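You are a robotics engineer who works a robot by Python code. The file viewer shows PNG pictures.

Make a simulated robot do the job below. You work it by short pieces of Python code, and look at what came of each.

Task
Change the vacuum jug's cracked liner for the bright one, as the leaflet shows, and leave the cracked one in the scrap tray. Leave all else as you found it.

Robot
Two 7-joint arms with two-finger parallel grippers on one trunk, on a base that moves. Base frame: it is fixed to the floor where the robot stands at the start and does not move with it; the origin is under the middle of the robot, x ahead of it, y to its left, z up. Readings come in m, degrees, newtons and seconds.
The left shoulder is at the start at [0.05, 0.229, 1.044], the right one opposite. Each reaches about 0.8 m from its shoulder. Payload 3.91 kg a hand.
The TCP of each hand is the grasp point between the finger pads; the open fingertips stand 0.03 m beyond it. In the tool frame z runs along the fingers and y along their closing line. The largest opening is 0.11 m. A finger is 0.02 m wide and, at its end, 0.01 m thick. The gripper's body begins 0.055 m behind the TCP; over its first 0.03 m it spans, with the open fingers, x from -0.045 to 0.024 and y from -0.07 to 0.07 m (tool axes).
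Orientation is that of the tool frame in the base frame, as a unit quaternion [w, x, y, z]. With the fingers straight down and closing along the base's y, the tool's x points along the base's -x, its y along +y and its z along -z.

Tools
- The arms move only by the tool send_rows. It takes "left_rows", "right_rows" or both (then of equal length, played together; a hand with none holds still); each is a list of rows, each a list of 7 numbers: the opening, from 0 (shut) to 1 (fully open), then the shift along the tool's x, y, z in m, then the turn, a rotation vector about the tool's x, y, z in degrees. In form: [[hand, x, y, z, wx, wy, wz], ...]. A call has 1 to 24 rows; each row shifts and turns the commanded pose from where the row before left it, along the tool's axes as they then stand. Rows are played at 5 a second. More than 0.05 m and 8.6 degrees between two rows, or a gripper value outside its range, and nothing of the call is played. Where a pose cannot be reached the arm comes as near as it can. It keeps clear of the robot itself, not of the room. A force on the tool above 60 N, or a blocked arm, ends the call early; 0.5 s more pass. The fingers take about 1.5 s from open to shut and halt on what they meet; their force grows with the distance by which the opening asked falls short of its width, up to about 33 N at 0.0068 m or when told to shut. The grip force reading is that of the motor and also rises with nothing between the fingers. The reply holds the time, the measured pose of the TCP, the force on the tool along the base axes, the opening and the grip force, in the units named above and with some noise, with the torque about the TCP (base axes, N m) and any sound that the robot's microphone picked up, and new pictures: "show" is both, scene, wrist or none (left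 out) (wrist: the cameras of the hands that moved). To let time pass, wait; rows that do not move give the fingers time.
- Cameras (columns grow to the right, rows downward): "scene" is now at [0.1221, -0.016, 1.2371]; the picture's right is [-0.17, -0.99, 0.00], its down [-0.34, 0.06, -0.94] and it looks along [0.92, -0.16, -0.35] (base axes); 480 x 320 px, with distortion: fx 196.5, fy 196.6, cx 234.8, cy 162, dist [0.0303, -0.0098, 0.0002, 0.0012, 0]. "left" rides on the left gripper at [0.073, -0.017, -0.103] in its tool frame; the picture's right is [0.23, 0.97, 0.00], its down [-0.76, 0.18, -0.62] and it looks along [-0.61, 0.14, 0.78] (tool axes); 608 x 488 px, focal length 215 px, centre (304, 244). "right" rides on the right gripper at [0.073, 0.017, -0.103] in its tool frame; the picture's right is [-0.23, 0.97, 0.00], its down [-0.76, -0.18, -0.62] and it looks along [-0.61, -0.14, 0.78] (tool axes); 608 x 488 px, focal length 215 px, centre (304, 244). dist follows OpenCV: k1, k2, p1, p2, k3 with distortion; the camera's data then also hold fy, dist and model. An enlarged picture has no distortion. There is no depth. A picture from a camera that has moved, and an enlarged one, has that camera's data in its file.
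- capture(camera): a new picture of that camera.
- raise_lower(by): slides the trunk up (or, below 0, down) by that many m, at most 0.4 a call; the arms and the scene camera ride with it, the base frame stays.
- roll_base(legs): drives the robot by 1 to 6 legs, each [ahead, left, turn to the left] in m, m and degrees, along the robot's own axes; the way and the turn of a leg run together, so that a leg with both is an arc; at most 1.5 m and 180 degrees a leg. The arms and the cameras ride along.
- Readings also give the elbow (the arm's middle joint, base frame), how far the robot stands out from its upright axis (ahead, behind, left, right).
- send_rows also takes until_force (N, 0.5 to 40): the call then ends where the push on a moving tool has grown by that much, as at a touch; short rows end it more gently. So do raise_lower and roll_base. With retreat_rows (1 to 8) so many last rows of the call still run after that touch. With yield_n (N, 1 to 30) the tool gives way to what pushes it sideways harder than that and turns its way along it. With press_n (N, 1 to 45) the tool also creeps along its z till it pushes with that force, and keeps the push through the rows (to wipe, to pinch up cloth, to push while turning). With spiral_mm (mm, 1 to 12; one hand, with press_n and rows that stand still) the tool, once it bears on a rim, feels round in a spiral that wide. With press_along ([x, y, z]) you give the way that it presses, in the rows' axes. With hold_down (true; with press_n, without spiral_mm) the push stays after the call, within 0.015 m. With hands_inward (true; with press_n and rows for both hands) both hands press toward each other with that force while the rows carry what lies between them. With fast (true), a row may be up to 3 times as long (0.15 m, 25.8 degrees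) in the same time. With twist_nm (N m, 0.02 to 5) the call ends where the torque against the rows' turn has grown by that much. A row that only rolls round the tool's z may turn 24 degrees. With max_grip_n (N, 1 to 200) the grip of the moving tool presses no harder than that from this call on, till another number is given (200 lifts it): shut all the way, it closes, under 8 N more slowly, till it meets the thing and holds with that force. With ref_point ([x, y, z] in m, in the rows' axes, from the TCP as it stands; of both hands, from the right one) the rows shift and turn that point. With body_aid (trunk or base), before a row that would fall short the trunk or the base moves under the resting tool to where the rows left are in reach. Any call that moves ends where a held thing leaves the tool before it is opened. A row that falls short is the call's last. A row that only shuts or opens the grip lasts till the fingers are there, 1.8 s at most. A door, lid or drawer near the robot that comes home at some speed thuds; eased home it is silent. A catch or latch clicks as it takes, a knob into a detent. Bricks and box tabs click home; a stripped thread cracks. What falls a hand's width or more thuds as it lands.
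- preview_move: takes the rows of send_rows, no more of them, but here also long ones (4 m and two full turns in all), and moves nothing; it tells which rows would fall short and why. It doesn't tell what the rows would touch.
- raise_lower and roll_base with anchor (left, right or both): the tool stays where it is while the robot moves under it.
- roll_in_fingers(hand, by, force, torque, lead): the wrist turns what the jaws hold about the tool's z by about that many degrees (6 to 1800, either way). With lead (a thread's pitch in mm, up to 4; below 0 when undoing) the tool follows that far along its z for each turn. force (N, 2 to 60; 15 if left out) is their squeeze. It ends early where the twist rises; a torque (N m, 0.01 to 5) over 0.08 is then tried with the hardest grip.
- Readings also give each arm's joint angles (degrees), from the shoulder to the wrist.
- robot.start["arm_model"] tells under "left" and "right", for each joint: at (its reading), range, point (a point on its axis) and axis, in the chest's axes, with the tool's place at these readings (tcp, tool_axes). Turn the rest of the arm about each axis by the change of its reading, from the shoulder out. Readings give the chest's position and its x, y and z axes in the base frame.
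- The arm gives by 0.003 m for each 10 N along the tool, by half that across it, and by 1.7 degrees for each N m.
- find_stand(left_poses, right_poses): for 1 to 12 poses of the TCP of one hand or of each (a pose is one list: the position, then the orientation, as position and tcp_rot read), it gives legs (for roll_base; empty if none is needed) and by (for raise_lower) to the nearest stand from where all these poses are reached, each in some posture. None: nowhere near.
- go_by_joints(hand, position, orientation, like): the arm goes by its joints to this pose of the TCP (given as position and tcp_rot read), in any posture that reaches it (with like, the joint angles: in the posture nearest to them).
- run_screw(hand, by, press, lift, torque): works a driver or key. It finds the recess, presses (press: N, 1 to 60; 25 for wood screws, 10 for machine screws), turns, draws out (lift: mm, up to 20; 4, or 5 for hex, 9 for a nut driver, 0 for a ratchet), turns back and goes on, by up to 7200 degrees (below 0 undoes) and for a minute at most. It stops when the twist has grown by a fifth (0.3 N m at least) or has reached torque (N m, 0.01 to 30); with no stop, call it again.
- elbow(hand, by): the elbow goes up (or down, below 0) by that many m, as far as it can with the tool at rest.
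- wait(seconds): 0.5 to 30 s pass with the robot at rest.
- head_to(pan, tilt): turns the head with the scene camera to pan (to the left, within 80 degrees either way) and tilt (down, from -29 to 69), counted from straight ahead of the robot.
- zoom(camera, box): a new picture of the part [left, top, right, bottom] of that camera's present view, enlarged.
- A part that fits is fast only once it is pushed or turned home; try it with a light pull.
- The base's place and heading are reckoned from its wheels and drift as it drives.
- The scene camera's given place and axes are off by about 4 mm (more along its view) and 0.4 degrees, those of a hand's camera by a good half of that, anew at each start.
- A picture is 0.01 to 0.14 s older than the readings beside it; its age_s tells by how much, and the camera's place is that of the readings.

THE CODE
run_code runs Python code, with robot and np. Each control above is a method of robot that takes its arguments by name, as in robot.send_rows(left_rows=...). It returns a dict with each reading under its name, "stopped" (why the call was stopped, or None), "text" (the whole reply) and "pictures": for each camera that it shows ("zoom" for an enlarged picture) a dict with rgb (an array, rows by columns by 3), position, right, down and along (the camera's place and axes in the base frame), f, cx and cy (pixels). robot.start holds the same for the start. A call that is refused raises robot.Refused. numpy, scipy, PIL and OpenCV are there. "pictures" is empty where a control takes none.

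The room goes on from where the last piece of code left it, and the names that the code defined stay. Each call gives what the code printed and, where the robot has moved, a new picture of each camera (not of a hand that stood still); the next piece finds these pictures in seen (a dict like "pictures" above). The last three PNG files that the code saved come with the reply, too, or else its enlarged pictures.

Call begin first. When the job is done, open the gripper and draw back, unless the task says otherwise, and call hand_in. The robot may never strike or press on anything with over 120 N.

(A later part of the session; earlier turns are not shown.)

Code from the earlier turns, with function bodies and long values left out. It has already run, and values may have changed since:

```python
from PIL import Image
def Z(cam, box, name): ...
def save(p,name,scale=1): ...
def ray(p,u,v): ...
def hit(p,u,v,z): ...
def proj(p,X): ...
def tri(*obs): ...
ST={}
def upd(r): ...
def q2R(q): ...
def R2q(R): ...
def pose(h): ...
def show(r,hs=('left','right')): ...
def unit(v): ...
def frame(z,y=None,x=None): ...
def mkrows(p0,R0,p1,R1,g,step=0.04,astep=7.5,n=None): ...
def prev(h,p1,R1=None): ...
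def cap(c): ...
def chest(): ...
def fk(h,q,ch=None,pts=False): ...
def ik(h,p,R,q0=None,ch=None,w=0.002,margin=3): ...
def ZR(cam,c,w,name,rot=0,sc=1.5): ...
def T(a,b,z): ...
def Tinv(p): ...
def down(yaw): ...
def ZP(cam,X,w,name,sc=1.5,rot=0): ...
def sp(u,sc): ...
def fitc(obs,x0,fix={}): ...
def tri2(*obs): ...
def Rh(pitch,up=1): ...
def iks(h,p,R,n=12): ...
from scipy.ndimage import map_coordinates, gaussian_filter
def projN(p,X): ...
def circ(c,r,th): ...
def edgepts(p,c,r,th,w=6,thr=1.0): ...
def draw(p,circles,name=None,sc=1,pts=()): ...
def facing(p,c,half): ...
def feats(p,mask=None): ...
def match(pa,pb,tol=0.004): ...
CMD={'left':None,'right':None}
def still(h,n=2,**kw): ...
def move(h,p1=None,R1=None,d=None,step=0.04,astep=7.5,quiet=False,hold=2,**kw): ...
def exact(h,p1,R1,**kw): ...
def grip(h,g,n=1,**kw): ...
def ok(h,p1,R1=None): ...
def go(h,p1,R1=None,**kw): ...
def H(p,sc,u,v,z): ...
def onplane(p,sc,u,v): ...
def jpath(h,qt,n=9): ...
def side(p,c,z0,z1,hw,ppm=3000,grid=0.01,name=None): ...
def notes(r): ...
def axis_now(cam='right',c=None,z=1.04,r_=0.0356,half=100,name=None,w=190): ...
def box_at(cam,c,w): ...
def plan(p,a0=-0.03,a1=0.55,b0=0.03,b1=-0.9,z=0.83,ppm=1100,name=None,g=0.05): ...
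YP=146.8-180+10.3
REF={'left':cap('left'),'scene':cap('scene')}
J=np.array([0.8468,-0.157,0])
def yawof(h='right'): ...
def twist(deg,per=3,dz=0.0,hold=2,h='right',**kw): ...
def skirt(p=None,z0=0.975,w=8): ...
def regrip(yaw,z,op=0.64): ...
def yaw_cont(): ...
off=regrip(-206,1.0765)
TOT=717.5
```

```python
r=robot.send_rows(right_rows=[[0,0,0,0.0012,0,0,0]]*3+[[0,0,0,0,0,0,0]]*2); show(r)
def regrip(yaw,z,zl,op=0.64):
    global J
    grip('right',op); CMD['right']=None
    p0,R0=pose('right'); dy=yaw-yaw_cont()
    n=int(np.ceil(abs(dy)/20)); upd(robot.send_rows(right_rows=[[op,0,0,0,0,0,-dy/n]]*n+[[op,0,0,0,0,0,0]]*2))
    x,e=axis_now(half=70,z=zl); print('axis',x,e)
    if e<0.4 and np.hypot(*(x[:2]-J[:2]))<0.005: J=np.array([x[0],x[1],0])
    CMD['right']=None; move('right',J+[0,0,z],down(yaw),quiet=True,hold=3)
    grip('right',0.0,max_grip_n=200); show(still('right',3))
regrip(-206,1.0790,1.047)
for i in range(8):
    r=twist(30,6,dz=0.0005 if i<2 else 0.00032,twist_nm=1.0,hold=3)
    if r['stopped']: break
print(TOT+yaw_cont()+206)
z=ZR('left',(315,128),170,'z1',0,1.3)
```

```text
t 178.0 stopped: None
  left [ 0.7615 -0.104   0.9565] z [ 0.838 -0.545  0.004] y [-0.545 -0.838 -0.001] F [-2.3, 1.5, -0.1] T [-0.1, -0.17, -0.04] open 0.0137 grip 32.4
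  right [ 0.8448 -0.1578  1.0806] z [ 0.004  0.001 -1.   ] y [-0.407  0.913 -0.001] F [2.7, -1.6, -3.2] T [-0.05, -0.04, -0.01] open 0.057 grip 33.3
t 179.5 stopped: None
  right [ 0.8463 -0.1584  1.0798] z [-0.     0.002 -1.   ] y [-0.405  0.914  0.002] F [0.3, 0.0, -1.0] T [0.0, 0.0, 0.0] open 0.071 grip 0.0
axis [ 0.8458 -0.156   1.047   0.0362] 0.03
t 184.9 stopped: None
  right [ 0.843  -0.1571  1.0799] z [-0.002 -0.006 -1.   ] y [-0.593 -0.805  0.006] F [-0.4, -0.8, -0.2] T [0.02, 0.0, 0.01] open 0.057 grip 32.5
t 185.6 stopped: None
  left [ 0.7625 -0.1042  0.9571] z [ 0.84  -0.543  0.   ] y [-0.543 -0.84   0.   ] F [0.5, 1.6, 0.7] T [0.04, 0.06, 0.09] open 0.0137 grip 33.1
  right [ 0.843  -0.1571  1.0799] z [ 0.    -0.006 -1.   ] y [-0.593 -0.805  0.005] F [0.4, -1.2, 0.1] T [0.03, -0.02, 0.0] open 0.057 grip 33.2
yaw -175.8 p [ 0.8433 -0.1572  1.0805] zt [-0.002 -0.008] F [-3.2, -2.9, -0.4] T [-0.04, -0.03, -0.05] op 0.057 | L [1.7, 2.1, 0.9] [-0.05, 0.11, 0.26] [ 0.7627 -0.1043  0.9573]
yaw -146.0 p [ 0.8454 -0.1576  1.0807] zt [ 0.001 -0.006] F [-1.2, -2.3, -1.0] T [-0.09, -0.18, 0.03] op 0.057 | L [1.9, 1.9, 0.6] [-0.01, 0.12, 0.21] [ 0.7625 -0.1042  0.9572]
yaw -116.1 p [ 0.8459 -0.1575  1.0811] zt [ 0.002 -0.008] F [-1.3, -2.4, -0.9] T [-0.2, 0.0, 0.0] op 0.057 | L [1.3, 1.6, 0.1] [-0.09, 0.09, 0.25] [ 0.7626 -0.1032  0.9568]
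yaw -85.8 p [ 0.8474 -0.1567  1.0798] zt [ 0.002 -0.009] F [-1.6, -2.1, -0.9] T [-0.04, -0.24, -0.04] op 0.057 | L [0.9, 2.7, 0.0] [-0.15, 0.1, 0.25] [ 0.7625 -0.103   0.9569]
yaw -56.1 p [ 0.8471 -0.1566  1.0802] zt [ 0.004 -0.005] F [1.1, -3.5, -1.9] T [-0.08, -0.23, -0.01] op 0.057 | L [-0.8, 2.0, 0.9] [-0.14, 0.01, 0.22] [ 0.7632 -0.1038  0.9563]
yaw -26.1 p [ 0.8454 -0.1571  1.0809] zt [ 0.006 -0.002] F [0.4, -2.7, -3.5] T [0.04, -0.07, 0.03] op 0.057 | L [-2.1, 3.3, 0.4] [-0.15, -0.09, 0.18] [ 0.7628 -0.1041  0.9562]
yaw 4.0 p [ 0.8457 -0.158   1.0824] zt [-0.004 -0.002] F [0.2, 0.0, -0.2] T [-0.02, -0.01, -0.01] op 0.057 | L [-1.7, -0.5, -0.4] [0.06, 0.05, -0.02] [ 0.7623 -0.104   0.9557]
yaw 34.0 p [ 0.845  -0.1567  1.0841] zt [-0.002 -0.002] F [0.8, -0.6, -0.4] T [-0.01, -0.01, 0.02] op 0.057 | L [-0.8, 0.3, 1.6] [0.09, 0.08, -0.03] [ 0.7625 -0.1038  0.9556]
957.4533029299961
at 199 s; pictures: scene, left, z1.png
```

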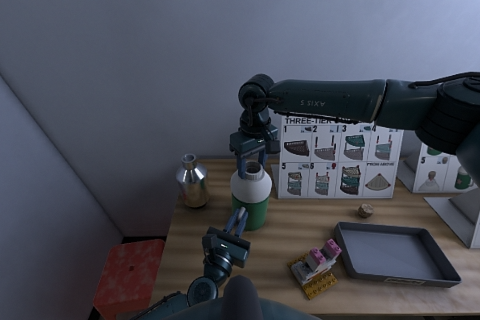

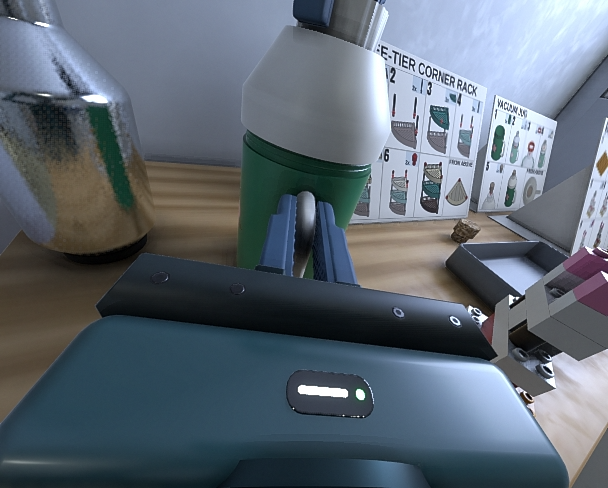

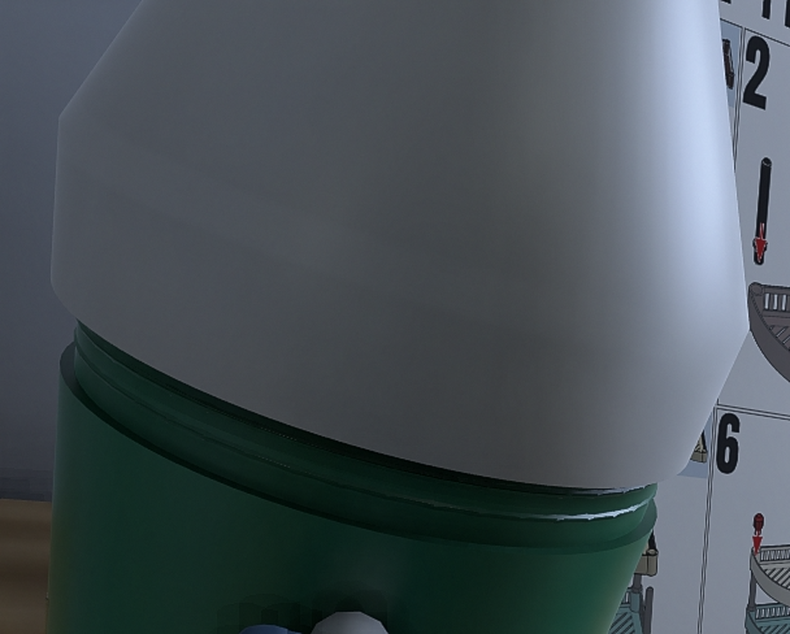

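```python
shfree=pose('right'); CMD['right']=None
r=move('right',d=[0,0,0.03],step=0.004,until_force=4)
if not r['stopped']: r=move('right',d=[0,0,0.075],step=0.01,until_force=4)
z=ZP('scene',J+[0,0,1.03],100,'z1',2)
z=ZR('left',(320,90),220,'z2',0,1.3)
```

```text
NOTE: ["stopped in row 5 (right hand): the force on the tool changed by as much as was asked; the commanded pose now lies on the row's line, as far along as the tool got"]
t 200.7 stopped: stopped in row 5 (right hand): the force on the tool changed by as much as was asked; the commanded pose now lies on the row's line, as far along as the tool got
  right [ 0.8455 -0.1578  1.0945] z [-0.004 -0.001 -1.   ] y [-0.399  0.917  0.001] F [-0.8, -0.9, 0.6] T [0.01, 0.03, -0.02] open 0.057 grip 32.7
   err mm [  0.5  -1.1 -19.6] deg [ 0.09  0.14 -0.11]
at 201 s; pictures: scene, right, left, z1.png, z2.png
```

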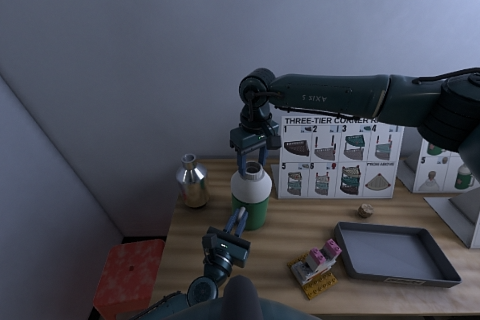

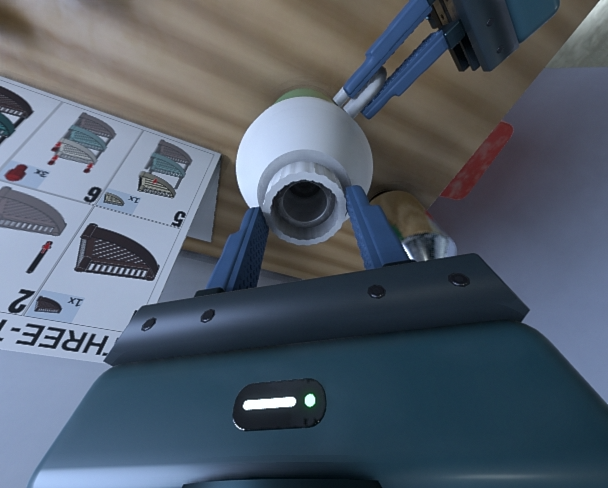

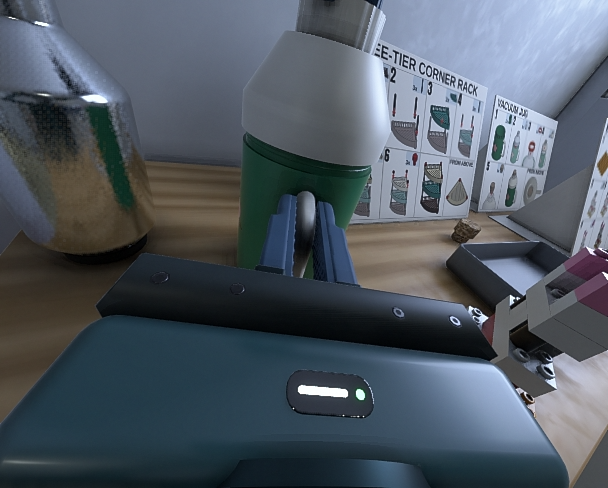

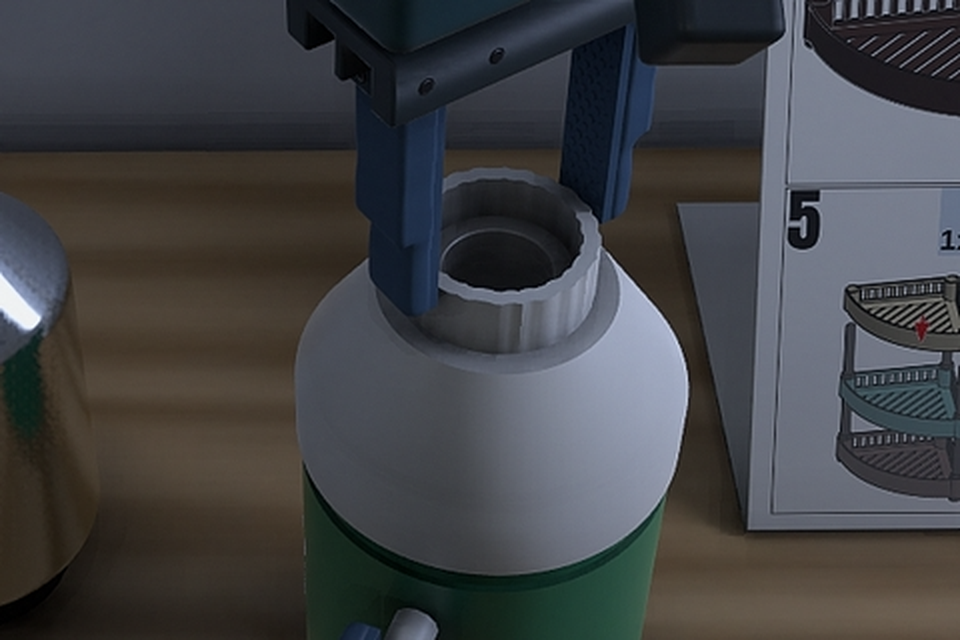

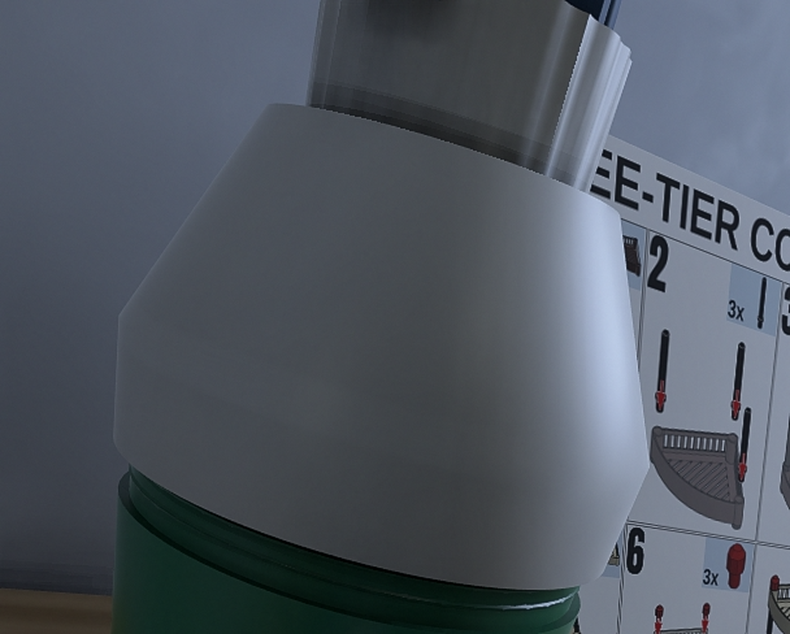

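```python
grip('right',0.64); CMD['right']=None
x,e=axis_now(half=70,z=1.0485); print('axis',x,e)
r=move('right',np.array([x[0],x[1],1.0805]),down(34),step=0.005,hold=3,until_force=5)
grip('right',0.0,max_grip_n=200); show(still('right',3))
def gapimg(): return robot.zoom(camera='left',box=[235,115,395,243])['pictures']['zoom']['rgb'][:260]
ims=[gapimg()]
for i in range(5):
    r=robot.send_rows(right_rows=[[0,0,0,-0.0015,0,0,0]]+[[0,0,0,0,0,0,0]]*3); show(r); notes(r); ims.append(gapimg())
    if r['right_ft_force'][2]<-7: break
CMD['right']=None
while len(ims)<6: ims.append(ims[0]*0)
Image.fromarray(np.hstack([np.vstack(ims[:3]),np.vstack(ims[3:])])).save('m.png')
```

```text
t 201.2 stopped: None
  right [ 0.8456 -0.1577  1.0946] z [-0.004 -0.001 -1.   ] y [-0.399  0.917  0.001] F [1.2, -0.5, -0.5] T [0.0, -0.02, 0.01] open 0.0711 grip 0.1
axis [ 0.8479 -0.1567  1.0485  0.0363] 0.06
t 202.7 stopped: None
  right [ 0.8494 -0.1546  1.079 ] z [ 0.005 -0.003 -1.   ] y [-0.401  0.916 -0.005] F [0.6, -0.4, 0.7] T [0.0, 0.02, -0.02] open 0.0711 grip 0.1
   err mm [ 1.5  2.1 -1.5] deg [-0.18 -0.27 -0.05]
t 203.8 stopped: None
  right [ 0.8497 -0.1547  1.0791] z [ 0.007 -0.005 -1.   ] y [-0.401  0.916 -0.007] F [-0.3, -0.4, -0.2] T [0.02, -0.02, 0.01] open 0.0568 grip 33.3
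t 204.4 stopped: None
  left [ 0.763  -0.1041  0.956 ] z [ 0.838 -0.545  0.   ] y [-0.545 -0.838  0.   ] F [0.3, 0.5, 0.7] T [0.03, 0.05, 0.02] open 0.0137 grip 32.9
  right [ 0.8497 -0.1548  1.0791] z [ 0.007 -0.003 -1.   ] y [-0.401  0.916 -0.005] F [0.6, -1.3, 0.0] T [0.01, 0.0, -0.01] open 0.0568 grip 32.7
t 205.3 stopped: None
  left [ 0.763  -0.1042  0.9561] z [ 0.838 -0.545 -0.004] y [-0.545 -0.838 -0.002] F [0.9, -0.8, 0.6] T [0.14, 0.05, 0.06] open 0.0137 grip 32.8
  right [ 0.8486 -0.1554  1.0826] z [ 0.008 -0.007 -1.   ] y [-0.399  0.917 -0.009] F [-0.3, -0.2, -0.8] T [-0.08, 0.01, -0.02] open 0.0568 grip 33.0
t 206.2 stopped: None
  left [ 0.763  -0.1042  0.9561] z [ 0.837 -0.546 -0.002] y [-0.546 -0.837 -0.001] F [1.0, 0.5, 2.1] T [0.1, 0.07, 0.01] open 0.0137 grip 33.0
  right [ 0.8489 -0.1549  1.0834] z [ 0.005 -0.005 -1.   ] y [-0.399  0.917 -0.007] F [-0.5, -0.3, -1.2] T [0.0, 0.02, -0.01] open 0.0568 grip 32.8
t 207.1 stopped: None
  left [ 0.763  -0.1041  0.9561] z [ 0.837 -0.546 -0.002] y [-0.546 -0.837 -0.001] F [-0.1, 0.0, 0.8] T [0.05, 0.07, 0.0] open 0.0137 grip 32.3
  right [ 0.8479 -0.1551  1.0852] z [ 0.005 -0.005 -1.   ] y [-0.399  0.917 -0.007] F [0.7, -0.2, 0.2] T [-0.01, -0.04, 0.01] open 0.0568 grip 32.9
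t 208.0 stopped: None
  left [ 0.763  -0.1041  0.9561] z [ 0.838 -0.546 -0.004] y [-0.546 -0.838 -0.003] F [0.7, 0.9, 1.4] T [0.09, 0.07, -0.01] open 0.0137 grip 32.4
  right [ 0.8478 -0.1566  1.0864] z [ 0.005 -0.005 -1.   ] y [-0.399  0.917 -0.007] F [-0.3, 0.3, -0.8] T [-0.01, -0.01, -0.02] open 0.0568 grip 33.3
t 208.9 stopped: None
  left [ 0.763  -0.1041  0.9561] z [ 0.838 -0.546 -0.   ] y [-0.546 -0.838 -0.001] F [1.0, -0.8, 2.2] T [0.15, 0.03, -0.01] open 0.0137 grip 32.7
  right [ 0.8486 -0.1548  1.0884] z [ 0.005 -0.005 -1.   ] y [-0.399  0.917 -0.007] F [0.4, 0.6, -0.2] T [-0.03, -0.01, -0.01] open 0.0568 grip 32.8
at 209 s; pictures: scene, right, left, m.png
```

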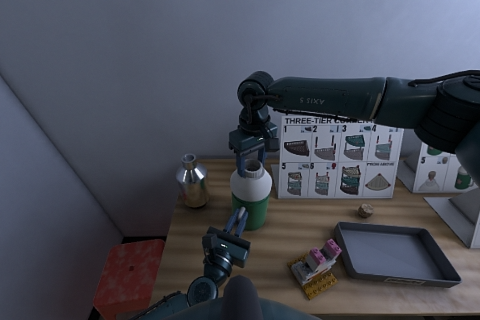

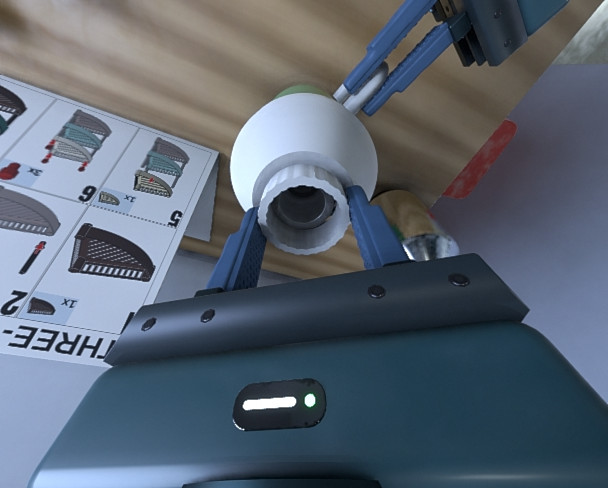

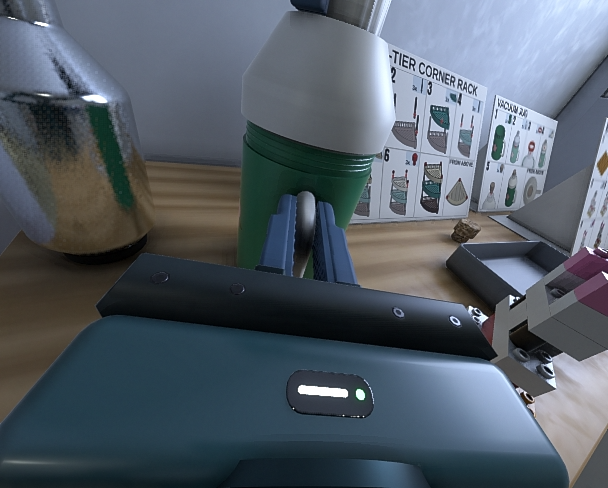

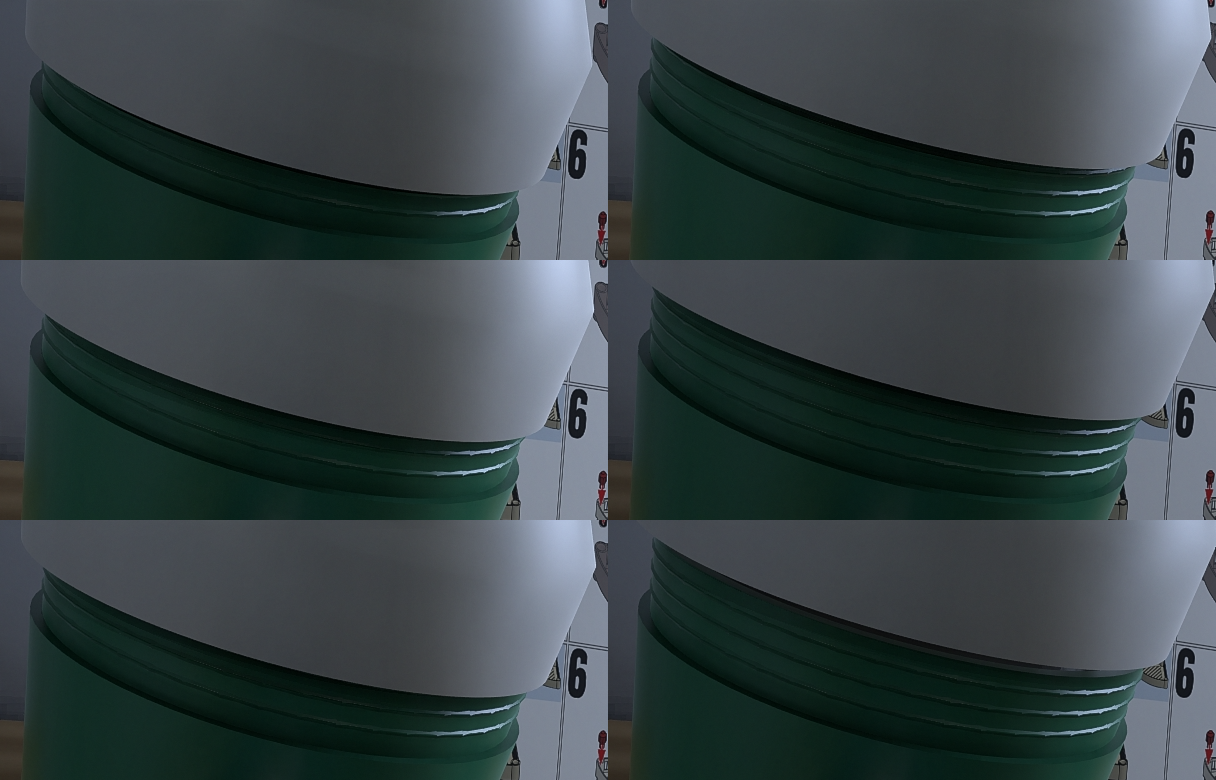

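```python
def gapimg(): return robot.zoom(camera='left',box=[225,40,415,192])['pictures']['zoom']['rgb'][::1]
ims=[]
for i in range(12):
    r=robot.send_rows(right_rows=[[0,0,0,-0.001,0,0,0]]*2+[[0,0,0,0,0,0,0]]*2); upd(r); notes(r)
    print(pose('right')[0],r['right_ft_force'],r['right_wrist_torque'],r['right_opening'],'L',r['left_ft_force'])
    if i%3==2: ims.append(gapimg())
    if r['right_ft_force'][2]<-4: ims.append(gapimg()); break
CMD['right']=None
while len(ims)<4: ims.append(ims[0]*0)
Image.fromarray(np.hstack([np.vstack(ims[:2]),np.vstack(ims[2:4])])).save('m.png')
```

```text
[ 0.8498 -0.1566  1.0911] [-0.3, 0.1, 0.3] [0.01, 0.01, 0.0] 0.0568 L [1.1, -1.0, 2.0]
[ 0.8498 -0.1549  1.0926] [-0.2, 0.0, -1.0] [-0.02, -0.01, 0.02] 0.0568 L [1.1, -0.3, 0.6]
[ 0.8491 -0.1554  1.0939] [-0.6, 0.5, 0.0] [0.01, 0.0, 0.01] 0.0568 L [1.2, -0.4, 1.4]
[ 0.8484 -0.156   1.0951] [0.4, 0.7, -0.2] [-0.02, 0.0, 0.0] 0.0568 L [0.3, -0.4, 1.7]
[ 0.8498 -0.1563  1.0988] [0.0, -0.3, -0.9] [-0.02, 0.0, 0.03] 0.0568 L [1.4, -0.3, 1.1]
[ 0.849  -0.1563  1.1004] [-0.1, 0.1, -1.4] [0.01, 0.02, 0.01] 0.0568 L [1.0, 0.3, 1.3]
[ 0.849  -0.156   1.1016] [0.2, -0.1, 0.2] [-0.02, 0.05, 0.0] 0.0568 L [-0.2, -1.0, 1.6]
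[ 0.8479 -0.1554  1.1047] [-0.6, -0.5, -0.4] [-0.03, -0.03, -0.03] 0.0568 L [1.0, -1.3, 3.0]
[ 0.847  -0.1572  1.1067] [0.9, 0.4, -0.4] [-0.04, 0.03, 0.01] 0.0568 L [1.0, -0.2, 2.4]
[ 0.8477 -0.1557  1.1087] [0.3, 1.1, -1.8] [-0.01, 0.01, 0.02] 0.0568 L [0.3, 0.4, 2.9]
[ 0.8481 -0.1558  1.1109] [0.2, 0.4, 0.0] [0.02, -0.02, 0.0] 0.0568 L [0.9, 0.3, 1.7]
[ 0.8471 -0.1551  1.1134] [-0.1, 0.4, 0.1] [-0.01, 0.01, -0.02] 0.0568 L [0.3, -0.9, 0.9]
at 220 s; pictures: scene, right, left, m.png
```

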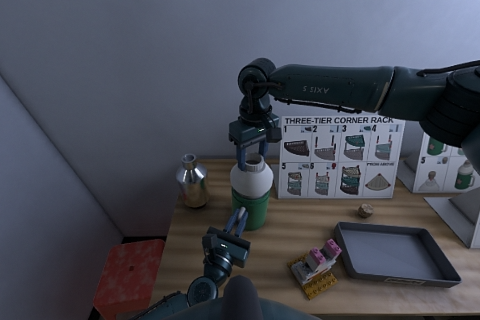

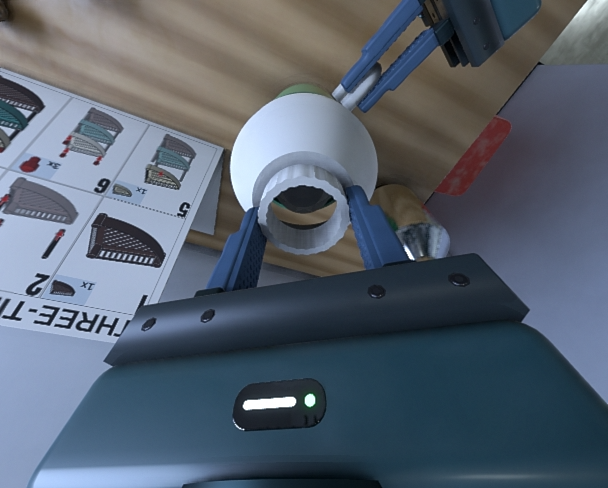

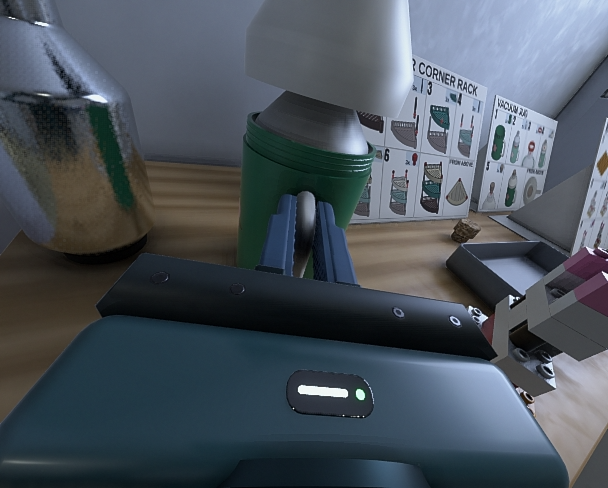

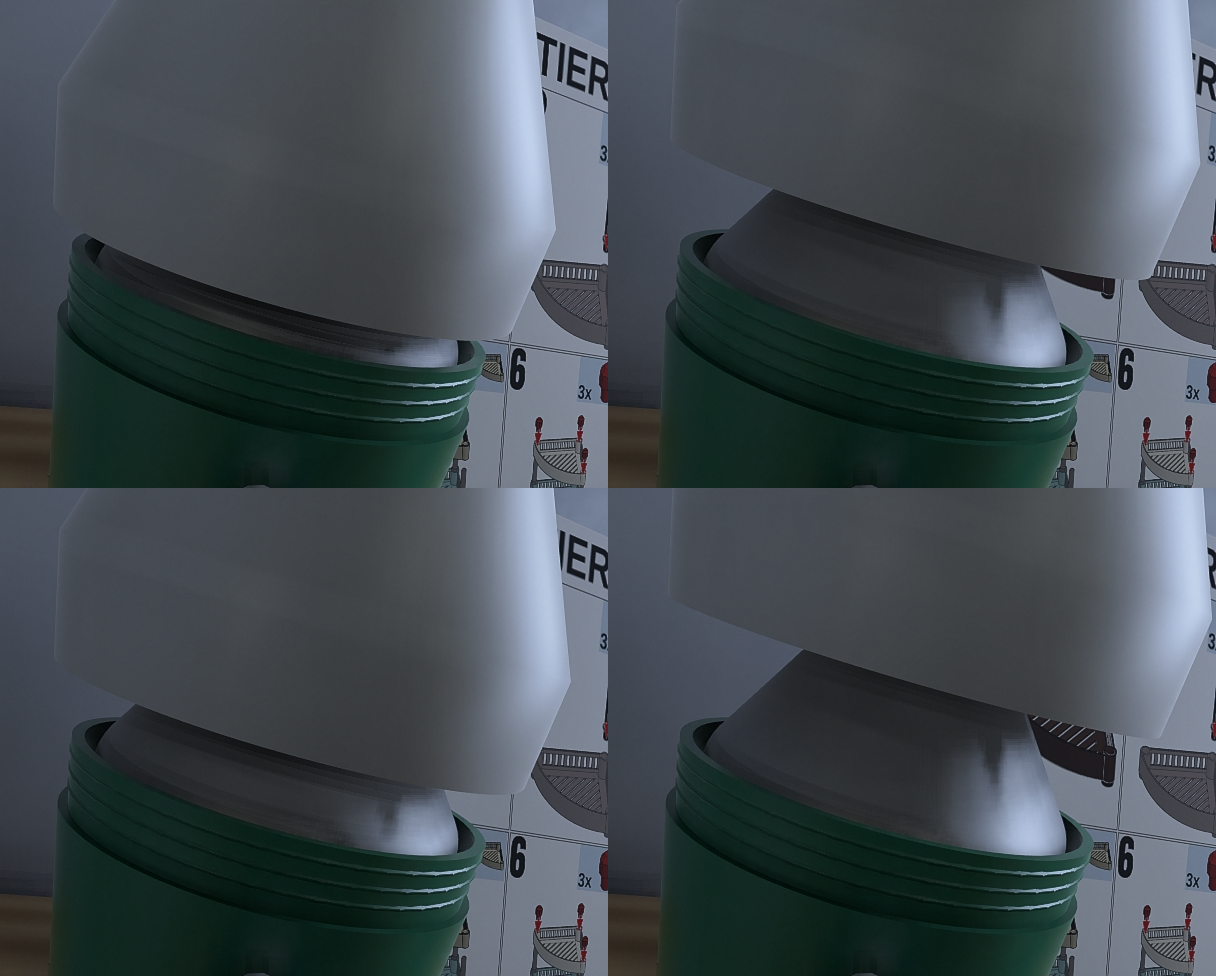

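```python
r=move('right',d=[0,0,0.06],step=0.006)
z=ZP('scene',J+[0,0,1.03],100,'z1',2)
z=ZR('left',(320,80),200,'z2',0,1.3)
side(z,J,0.96,1.08,0.07,ppm=5000,grid=0.005,name='s1')
```

```text
t 222.6 stopped: None
  right [ 0.847  -0.1556  1.1725] z [ 0.005 -0.005 -1.   ] y [-0.401  0.916 -0.007] F [0.0, -0.6, -1.1] T [-0.03, 0.03, -0.01] open 0.0568 grip 33.4
   err mm [-0.1 -0.5 -0.9] deg [0. 0. 0.]
at 223 s; pictures: scene, right, left, z1.png, z2.png, s1.png
```

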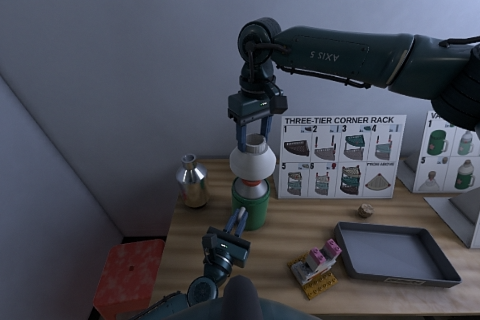

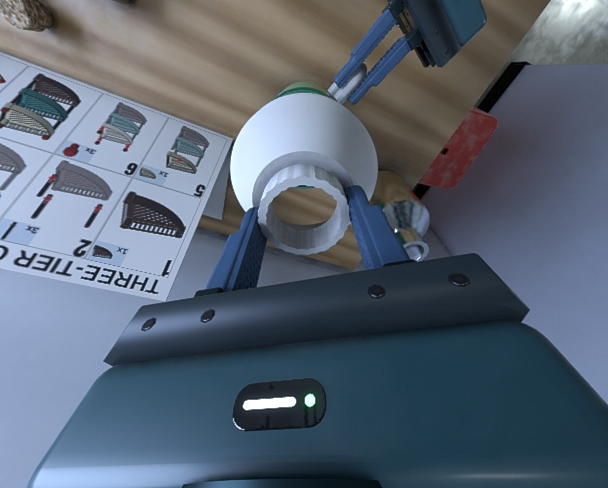

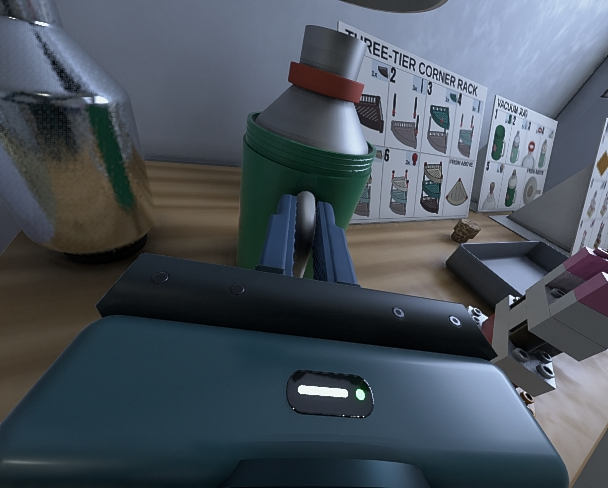

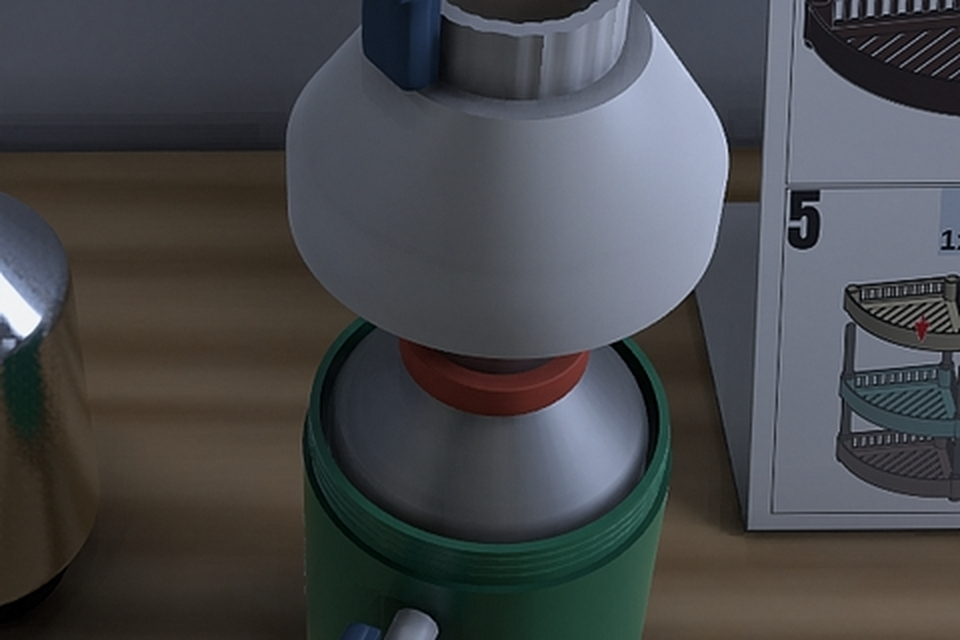

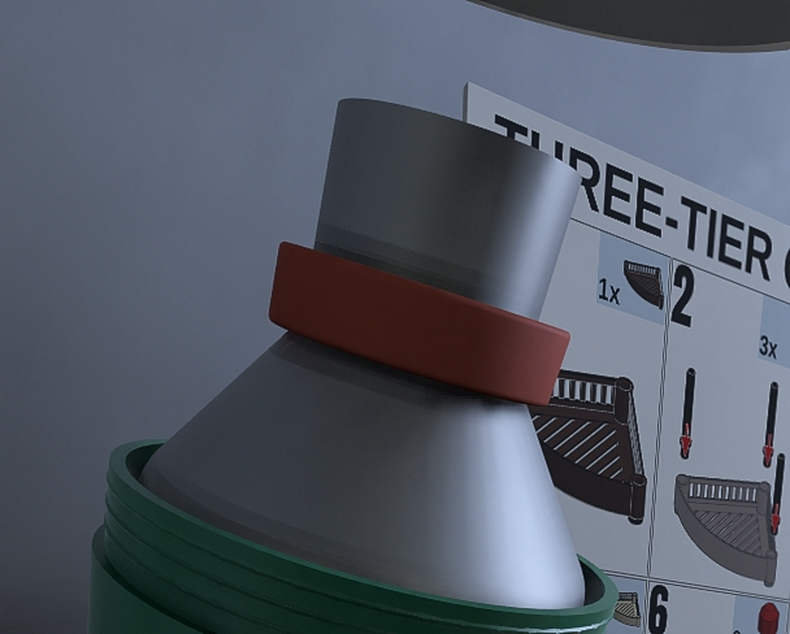

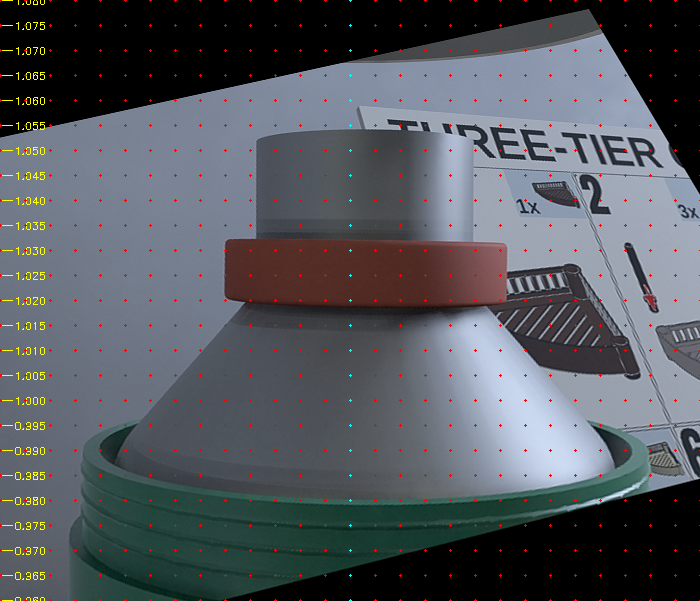

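```python
REF['ring']=z
PS=T(0.255,-0.44,0)
r=go('right',J+[0,0,1.18],down(-20),quiet=True,astep=6)
r=go('right',PS+[0,0,1.18],down(-20),quiet=True,step=0.03)
r=go('right',PS+[0,0,0.95],down(-20),step=0.03); print(ST['right_joint angles'])
r=move('right',PS+[0,0,0.91],step=0.003,until_force=3)
z=ZP('scene',PS+[0,0,0.88],110,'z1',2)
```

```text
t 228.8 stopped: None
  right [ 0.7995 -0.3286  0.9494] z [-0.001  0.002 -1.   ] y [0.497 0.868 0.001] F [-0.8, 0.0, -0.4] T [0.03, 0.01, 0.03] open 0.0568 grip 32.7
   err mm [ 1.3 -0.1 -0.6] deg [0.14 0.08 0.5 ]
[83.9, 42.4, -106.2, 90.3, -94.8, 69.7, -110.6]
  NOTE: ["stopped in row 10 (right hand): the force on the tool changed by as much as was asked; the commanded pose now lies on the row's line, as far along as the tool got"]
t 231.3 stopped: stopped in row 10 (right hand): the force on the tool changed by as much as was asked; the commanded pose now lies on the row's line, as far along as the tool got
  right [ 0.7993 -0.3273  0.9258] z [-0.001  0.002 -1.   ] y [0.499 0.867 0.001] F [0.1, 0.0, -0.2] T [-0.01, 0.01, 0.03] open 0.0568 grip 32.7
   err mm [ 1.1  1.2 15.8] deg [0.14 0.08 0.39]
at 231 s; pictures: scene, right, left, z1.png
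```

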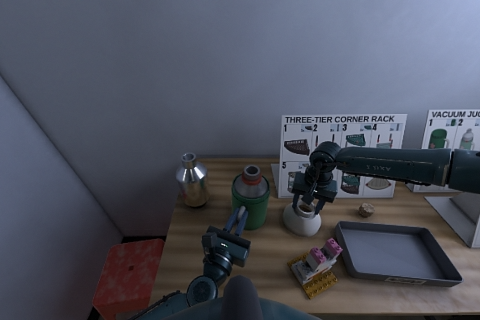

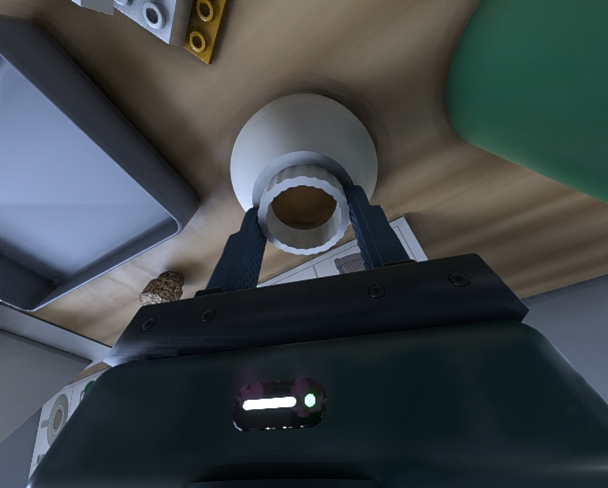

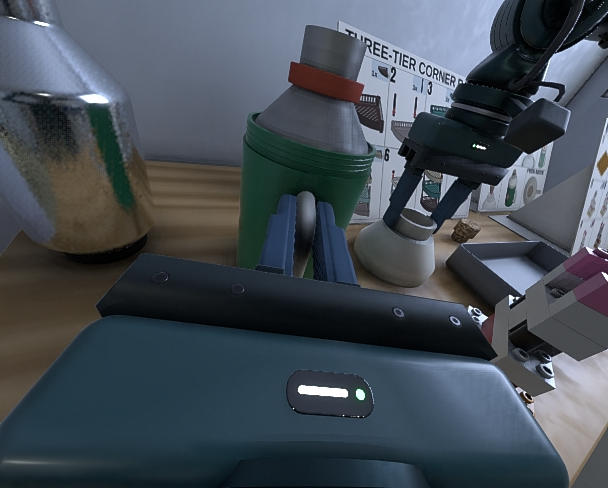

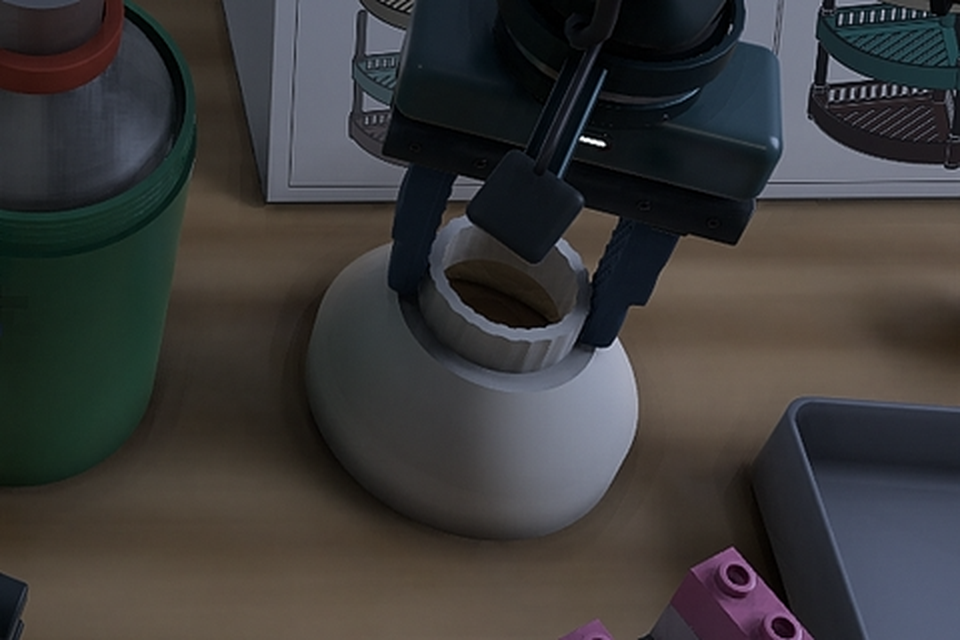

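```python
shplace=pose('right')
r=grip('right',0.68)
r=move('right',shplace[0]+[0,0,0.05],down(-20),step=0.015,quiet=True)
r=go('right',PS+[0,0,1.13],down(-20),quiet=True)
r=exact('right',J+[0,0,1.12],down(YP))
print('neck top',axis_now(z=1.053,r_=0.0215,half=170,w=150,name='z1'))
print('ring top',axis_now(z=1.033,r_=0.028,half=80,w=150,name='z2'))
print('rim',axis_now(z=0.991,r_=0.055,half=80,w=170,name='z3'))
```

```text
t 231.8 stopped: None
  right [ 0.7993 -0.3273  0.9257] z [-0.001  0.002 -1.   ] y [0.499 0.867 0.001] F [0.7, 0.0, 0.8] T [-0.03, 0.01, 0.05] open 0.0752 grip 0.0
t 236.8 stopped: None
  right [ 0.8455 -0.1576  1.12  ] z [ 0.002  0.001 -1.   ] y [0.545 0.839 0.002] F [-0.1, -0.5, -1.2] T [-0.01, 0.01, -0.01] open 0.0752 grip 0.1
   err mm [-0.3 -1.6  0. ] deg [ 0.08 -0.14  0.21]
neck top (array([ 0.8466, -0.1565,  1.053 ,  0.0216]), 0.28)
ring top (array([ 0.8467, -0.1564,  1.033 ,  0.0281]), 0.19)
rim (array([ 0.8454, -0.1561,  0.991 ,  0.0548]), 0.33)
at 237 s; pictures: scene, right, z1.png, z2.png, z3.png
```

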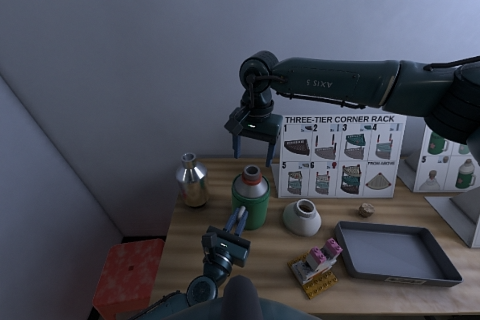

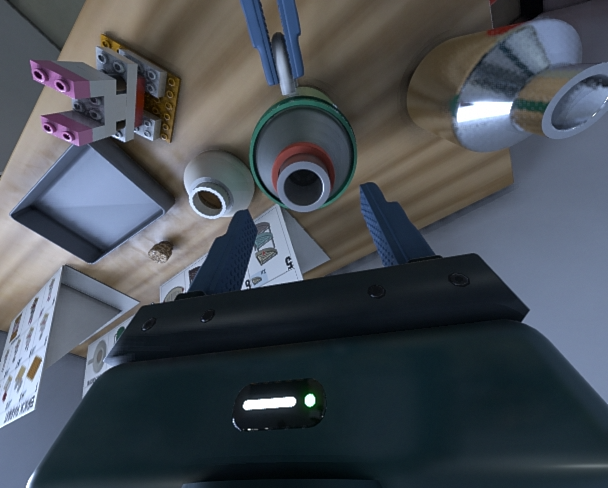

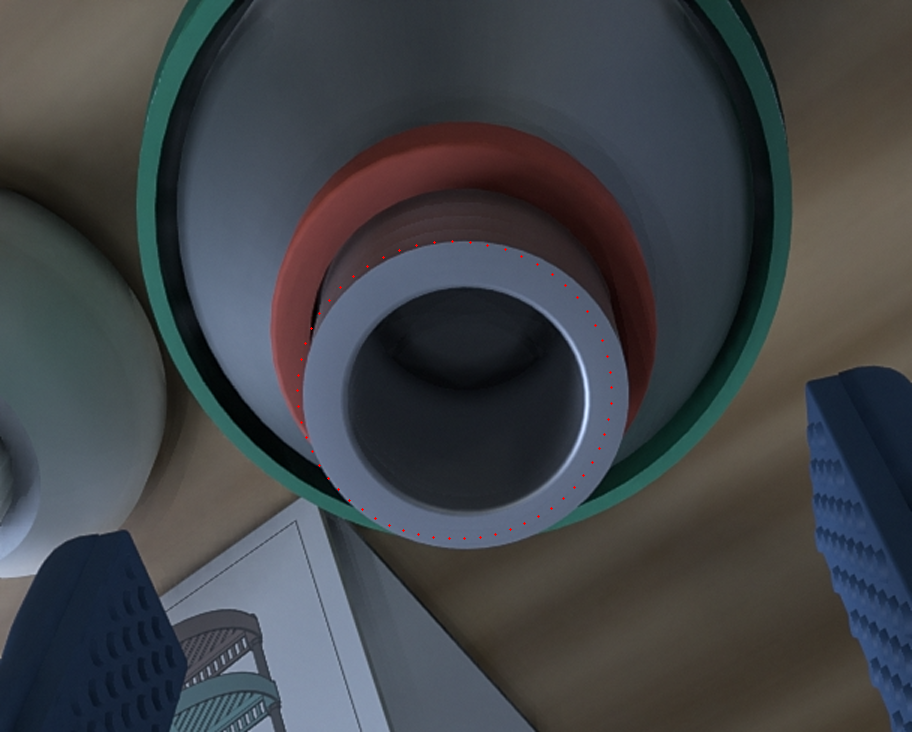

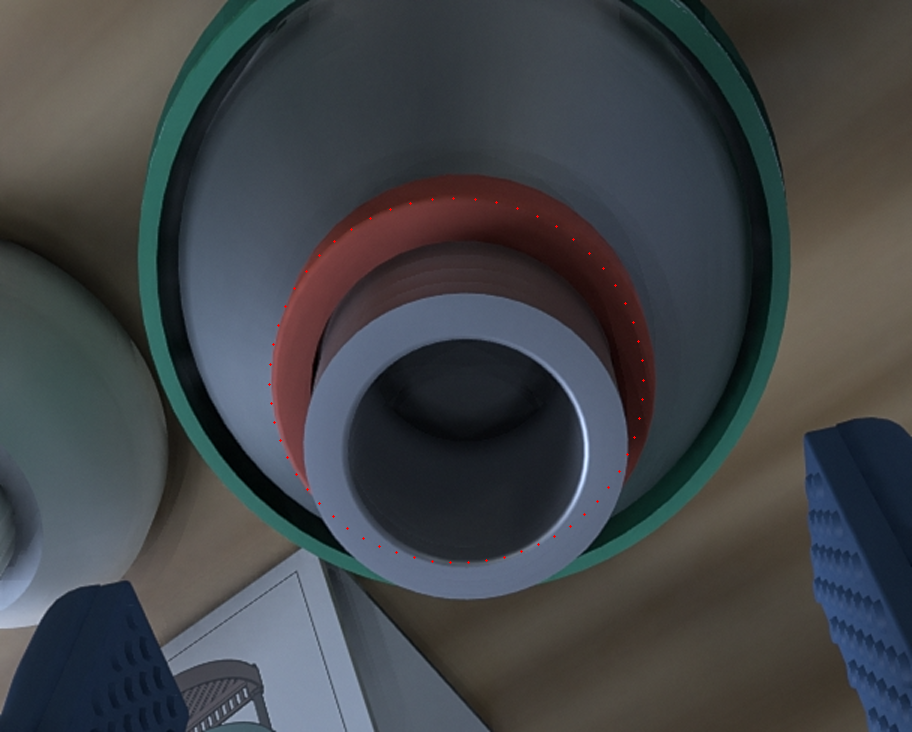

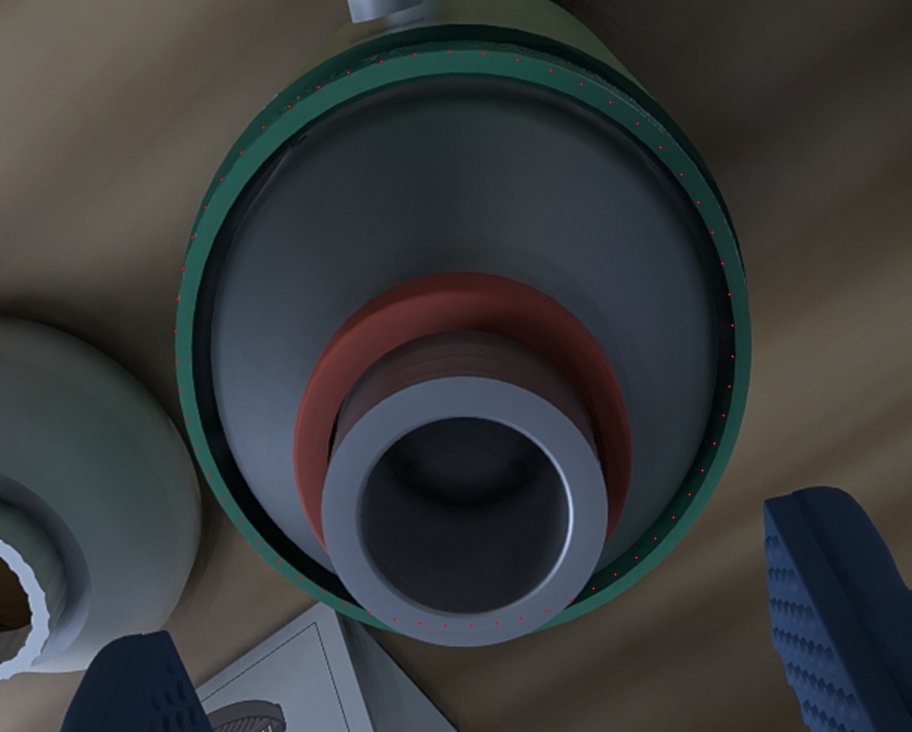

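```python
def findc(p,c0,z,r_,half=180,span=0.006,fixr=False,th=None):
    g=gaussian_filter(p['rgb'].astype(float),(1.5,1.5,0)); gy,gx=np.gradient(g,axis=(0,1))
    th=facing(p,c0,half) if th is None else th
    best=(-1,None)
    for dx in np.arange(-span,span+1e-9,0.0004):
        for dy in np.arange(-span,span+1e-9,0.0004):
            c=[c0[0]+dx,c0[1]+dy,z]; P=projN(p,circ(c,r_,th)); t=projN(p,circ(c,r_,th+0.01))-P; t/=np.linalg.norm(t,axis=1)[:,None]
            I=np.clip(np.round(P).astype(int),0,[g.shape[1]-1,g.shape[0]-1])
            v=np.linalg.norm(gx[I[:,1],I[:,0]]*t[:,1:2]-gy[I[:,1],I[:,0]]*t[:,0:1],axis=1); s=np.mean(np.sqrt(v))
            if s>best[0]: best=(s,c)
    x=np.array(list(best[1])+[r_])
    for w in (4,3):
        ep=edgepts(p,x[:3],x[3],th,w); x,e=fitc([(p,1,ep)],x,{'z':z,'r':r_} if fixr else {'z':z})
    return x,e
def zoomat(cam,X,w): return robot.zoom(camera=cam,box=box_at(cam,proj(cap(cam),X),w))['pictures']['zoom']
zz=zoomat('right',J+[0,0,1.02],180); cs=[]
for n,z_,r_,half in(('neck',1.053,0.0222,175),('mouth',1.053,0.0162,175),('rim in',0.991,0.0535,120),('rim out',0.991,0.0565,120),('ring',1.033,0.028,100)):
    x,e=findc(zz,J,z_,r_,half); print(n,x,e); cs.append((x[:3],x[3]))
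draw(zz,cs,'z1',1.5);
```

```text
neck [ 0.8483 -0.1561  1.053   0.0225] 0.08
mouth [ 0.848  -0.1561  1.053   0.0165] 0.23
rim in [ 0.8481 -0.1561  0.991   0.0537] 0.06
rim out [ 0.8479 -0.1559  0.991   0.057 ] 0.21
ring [ 0.8457 -0.1538  1.033   0.0283] 0.29
at 237 s; pictures: z1.png
```

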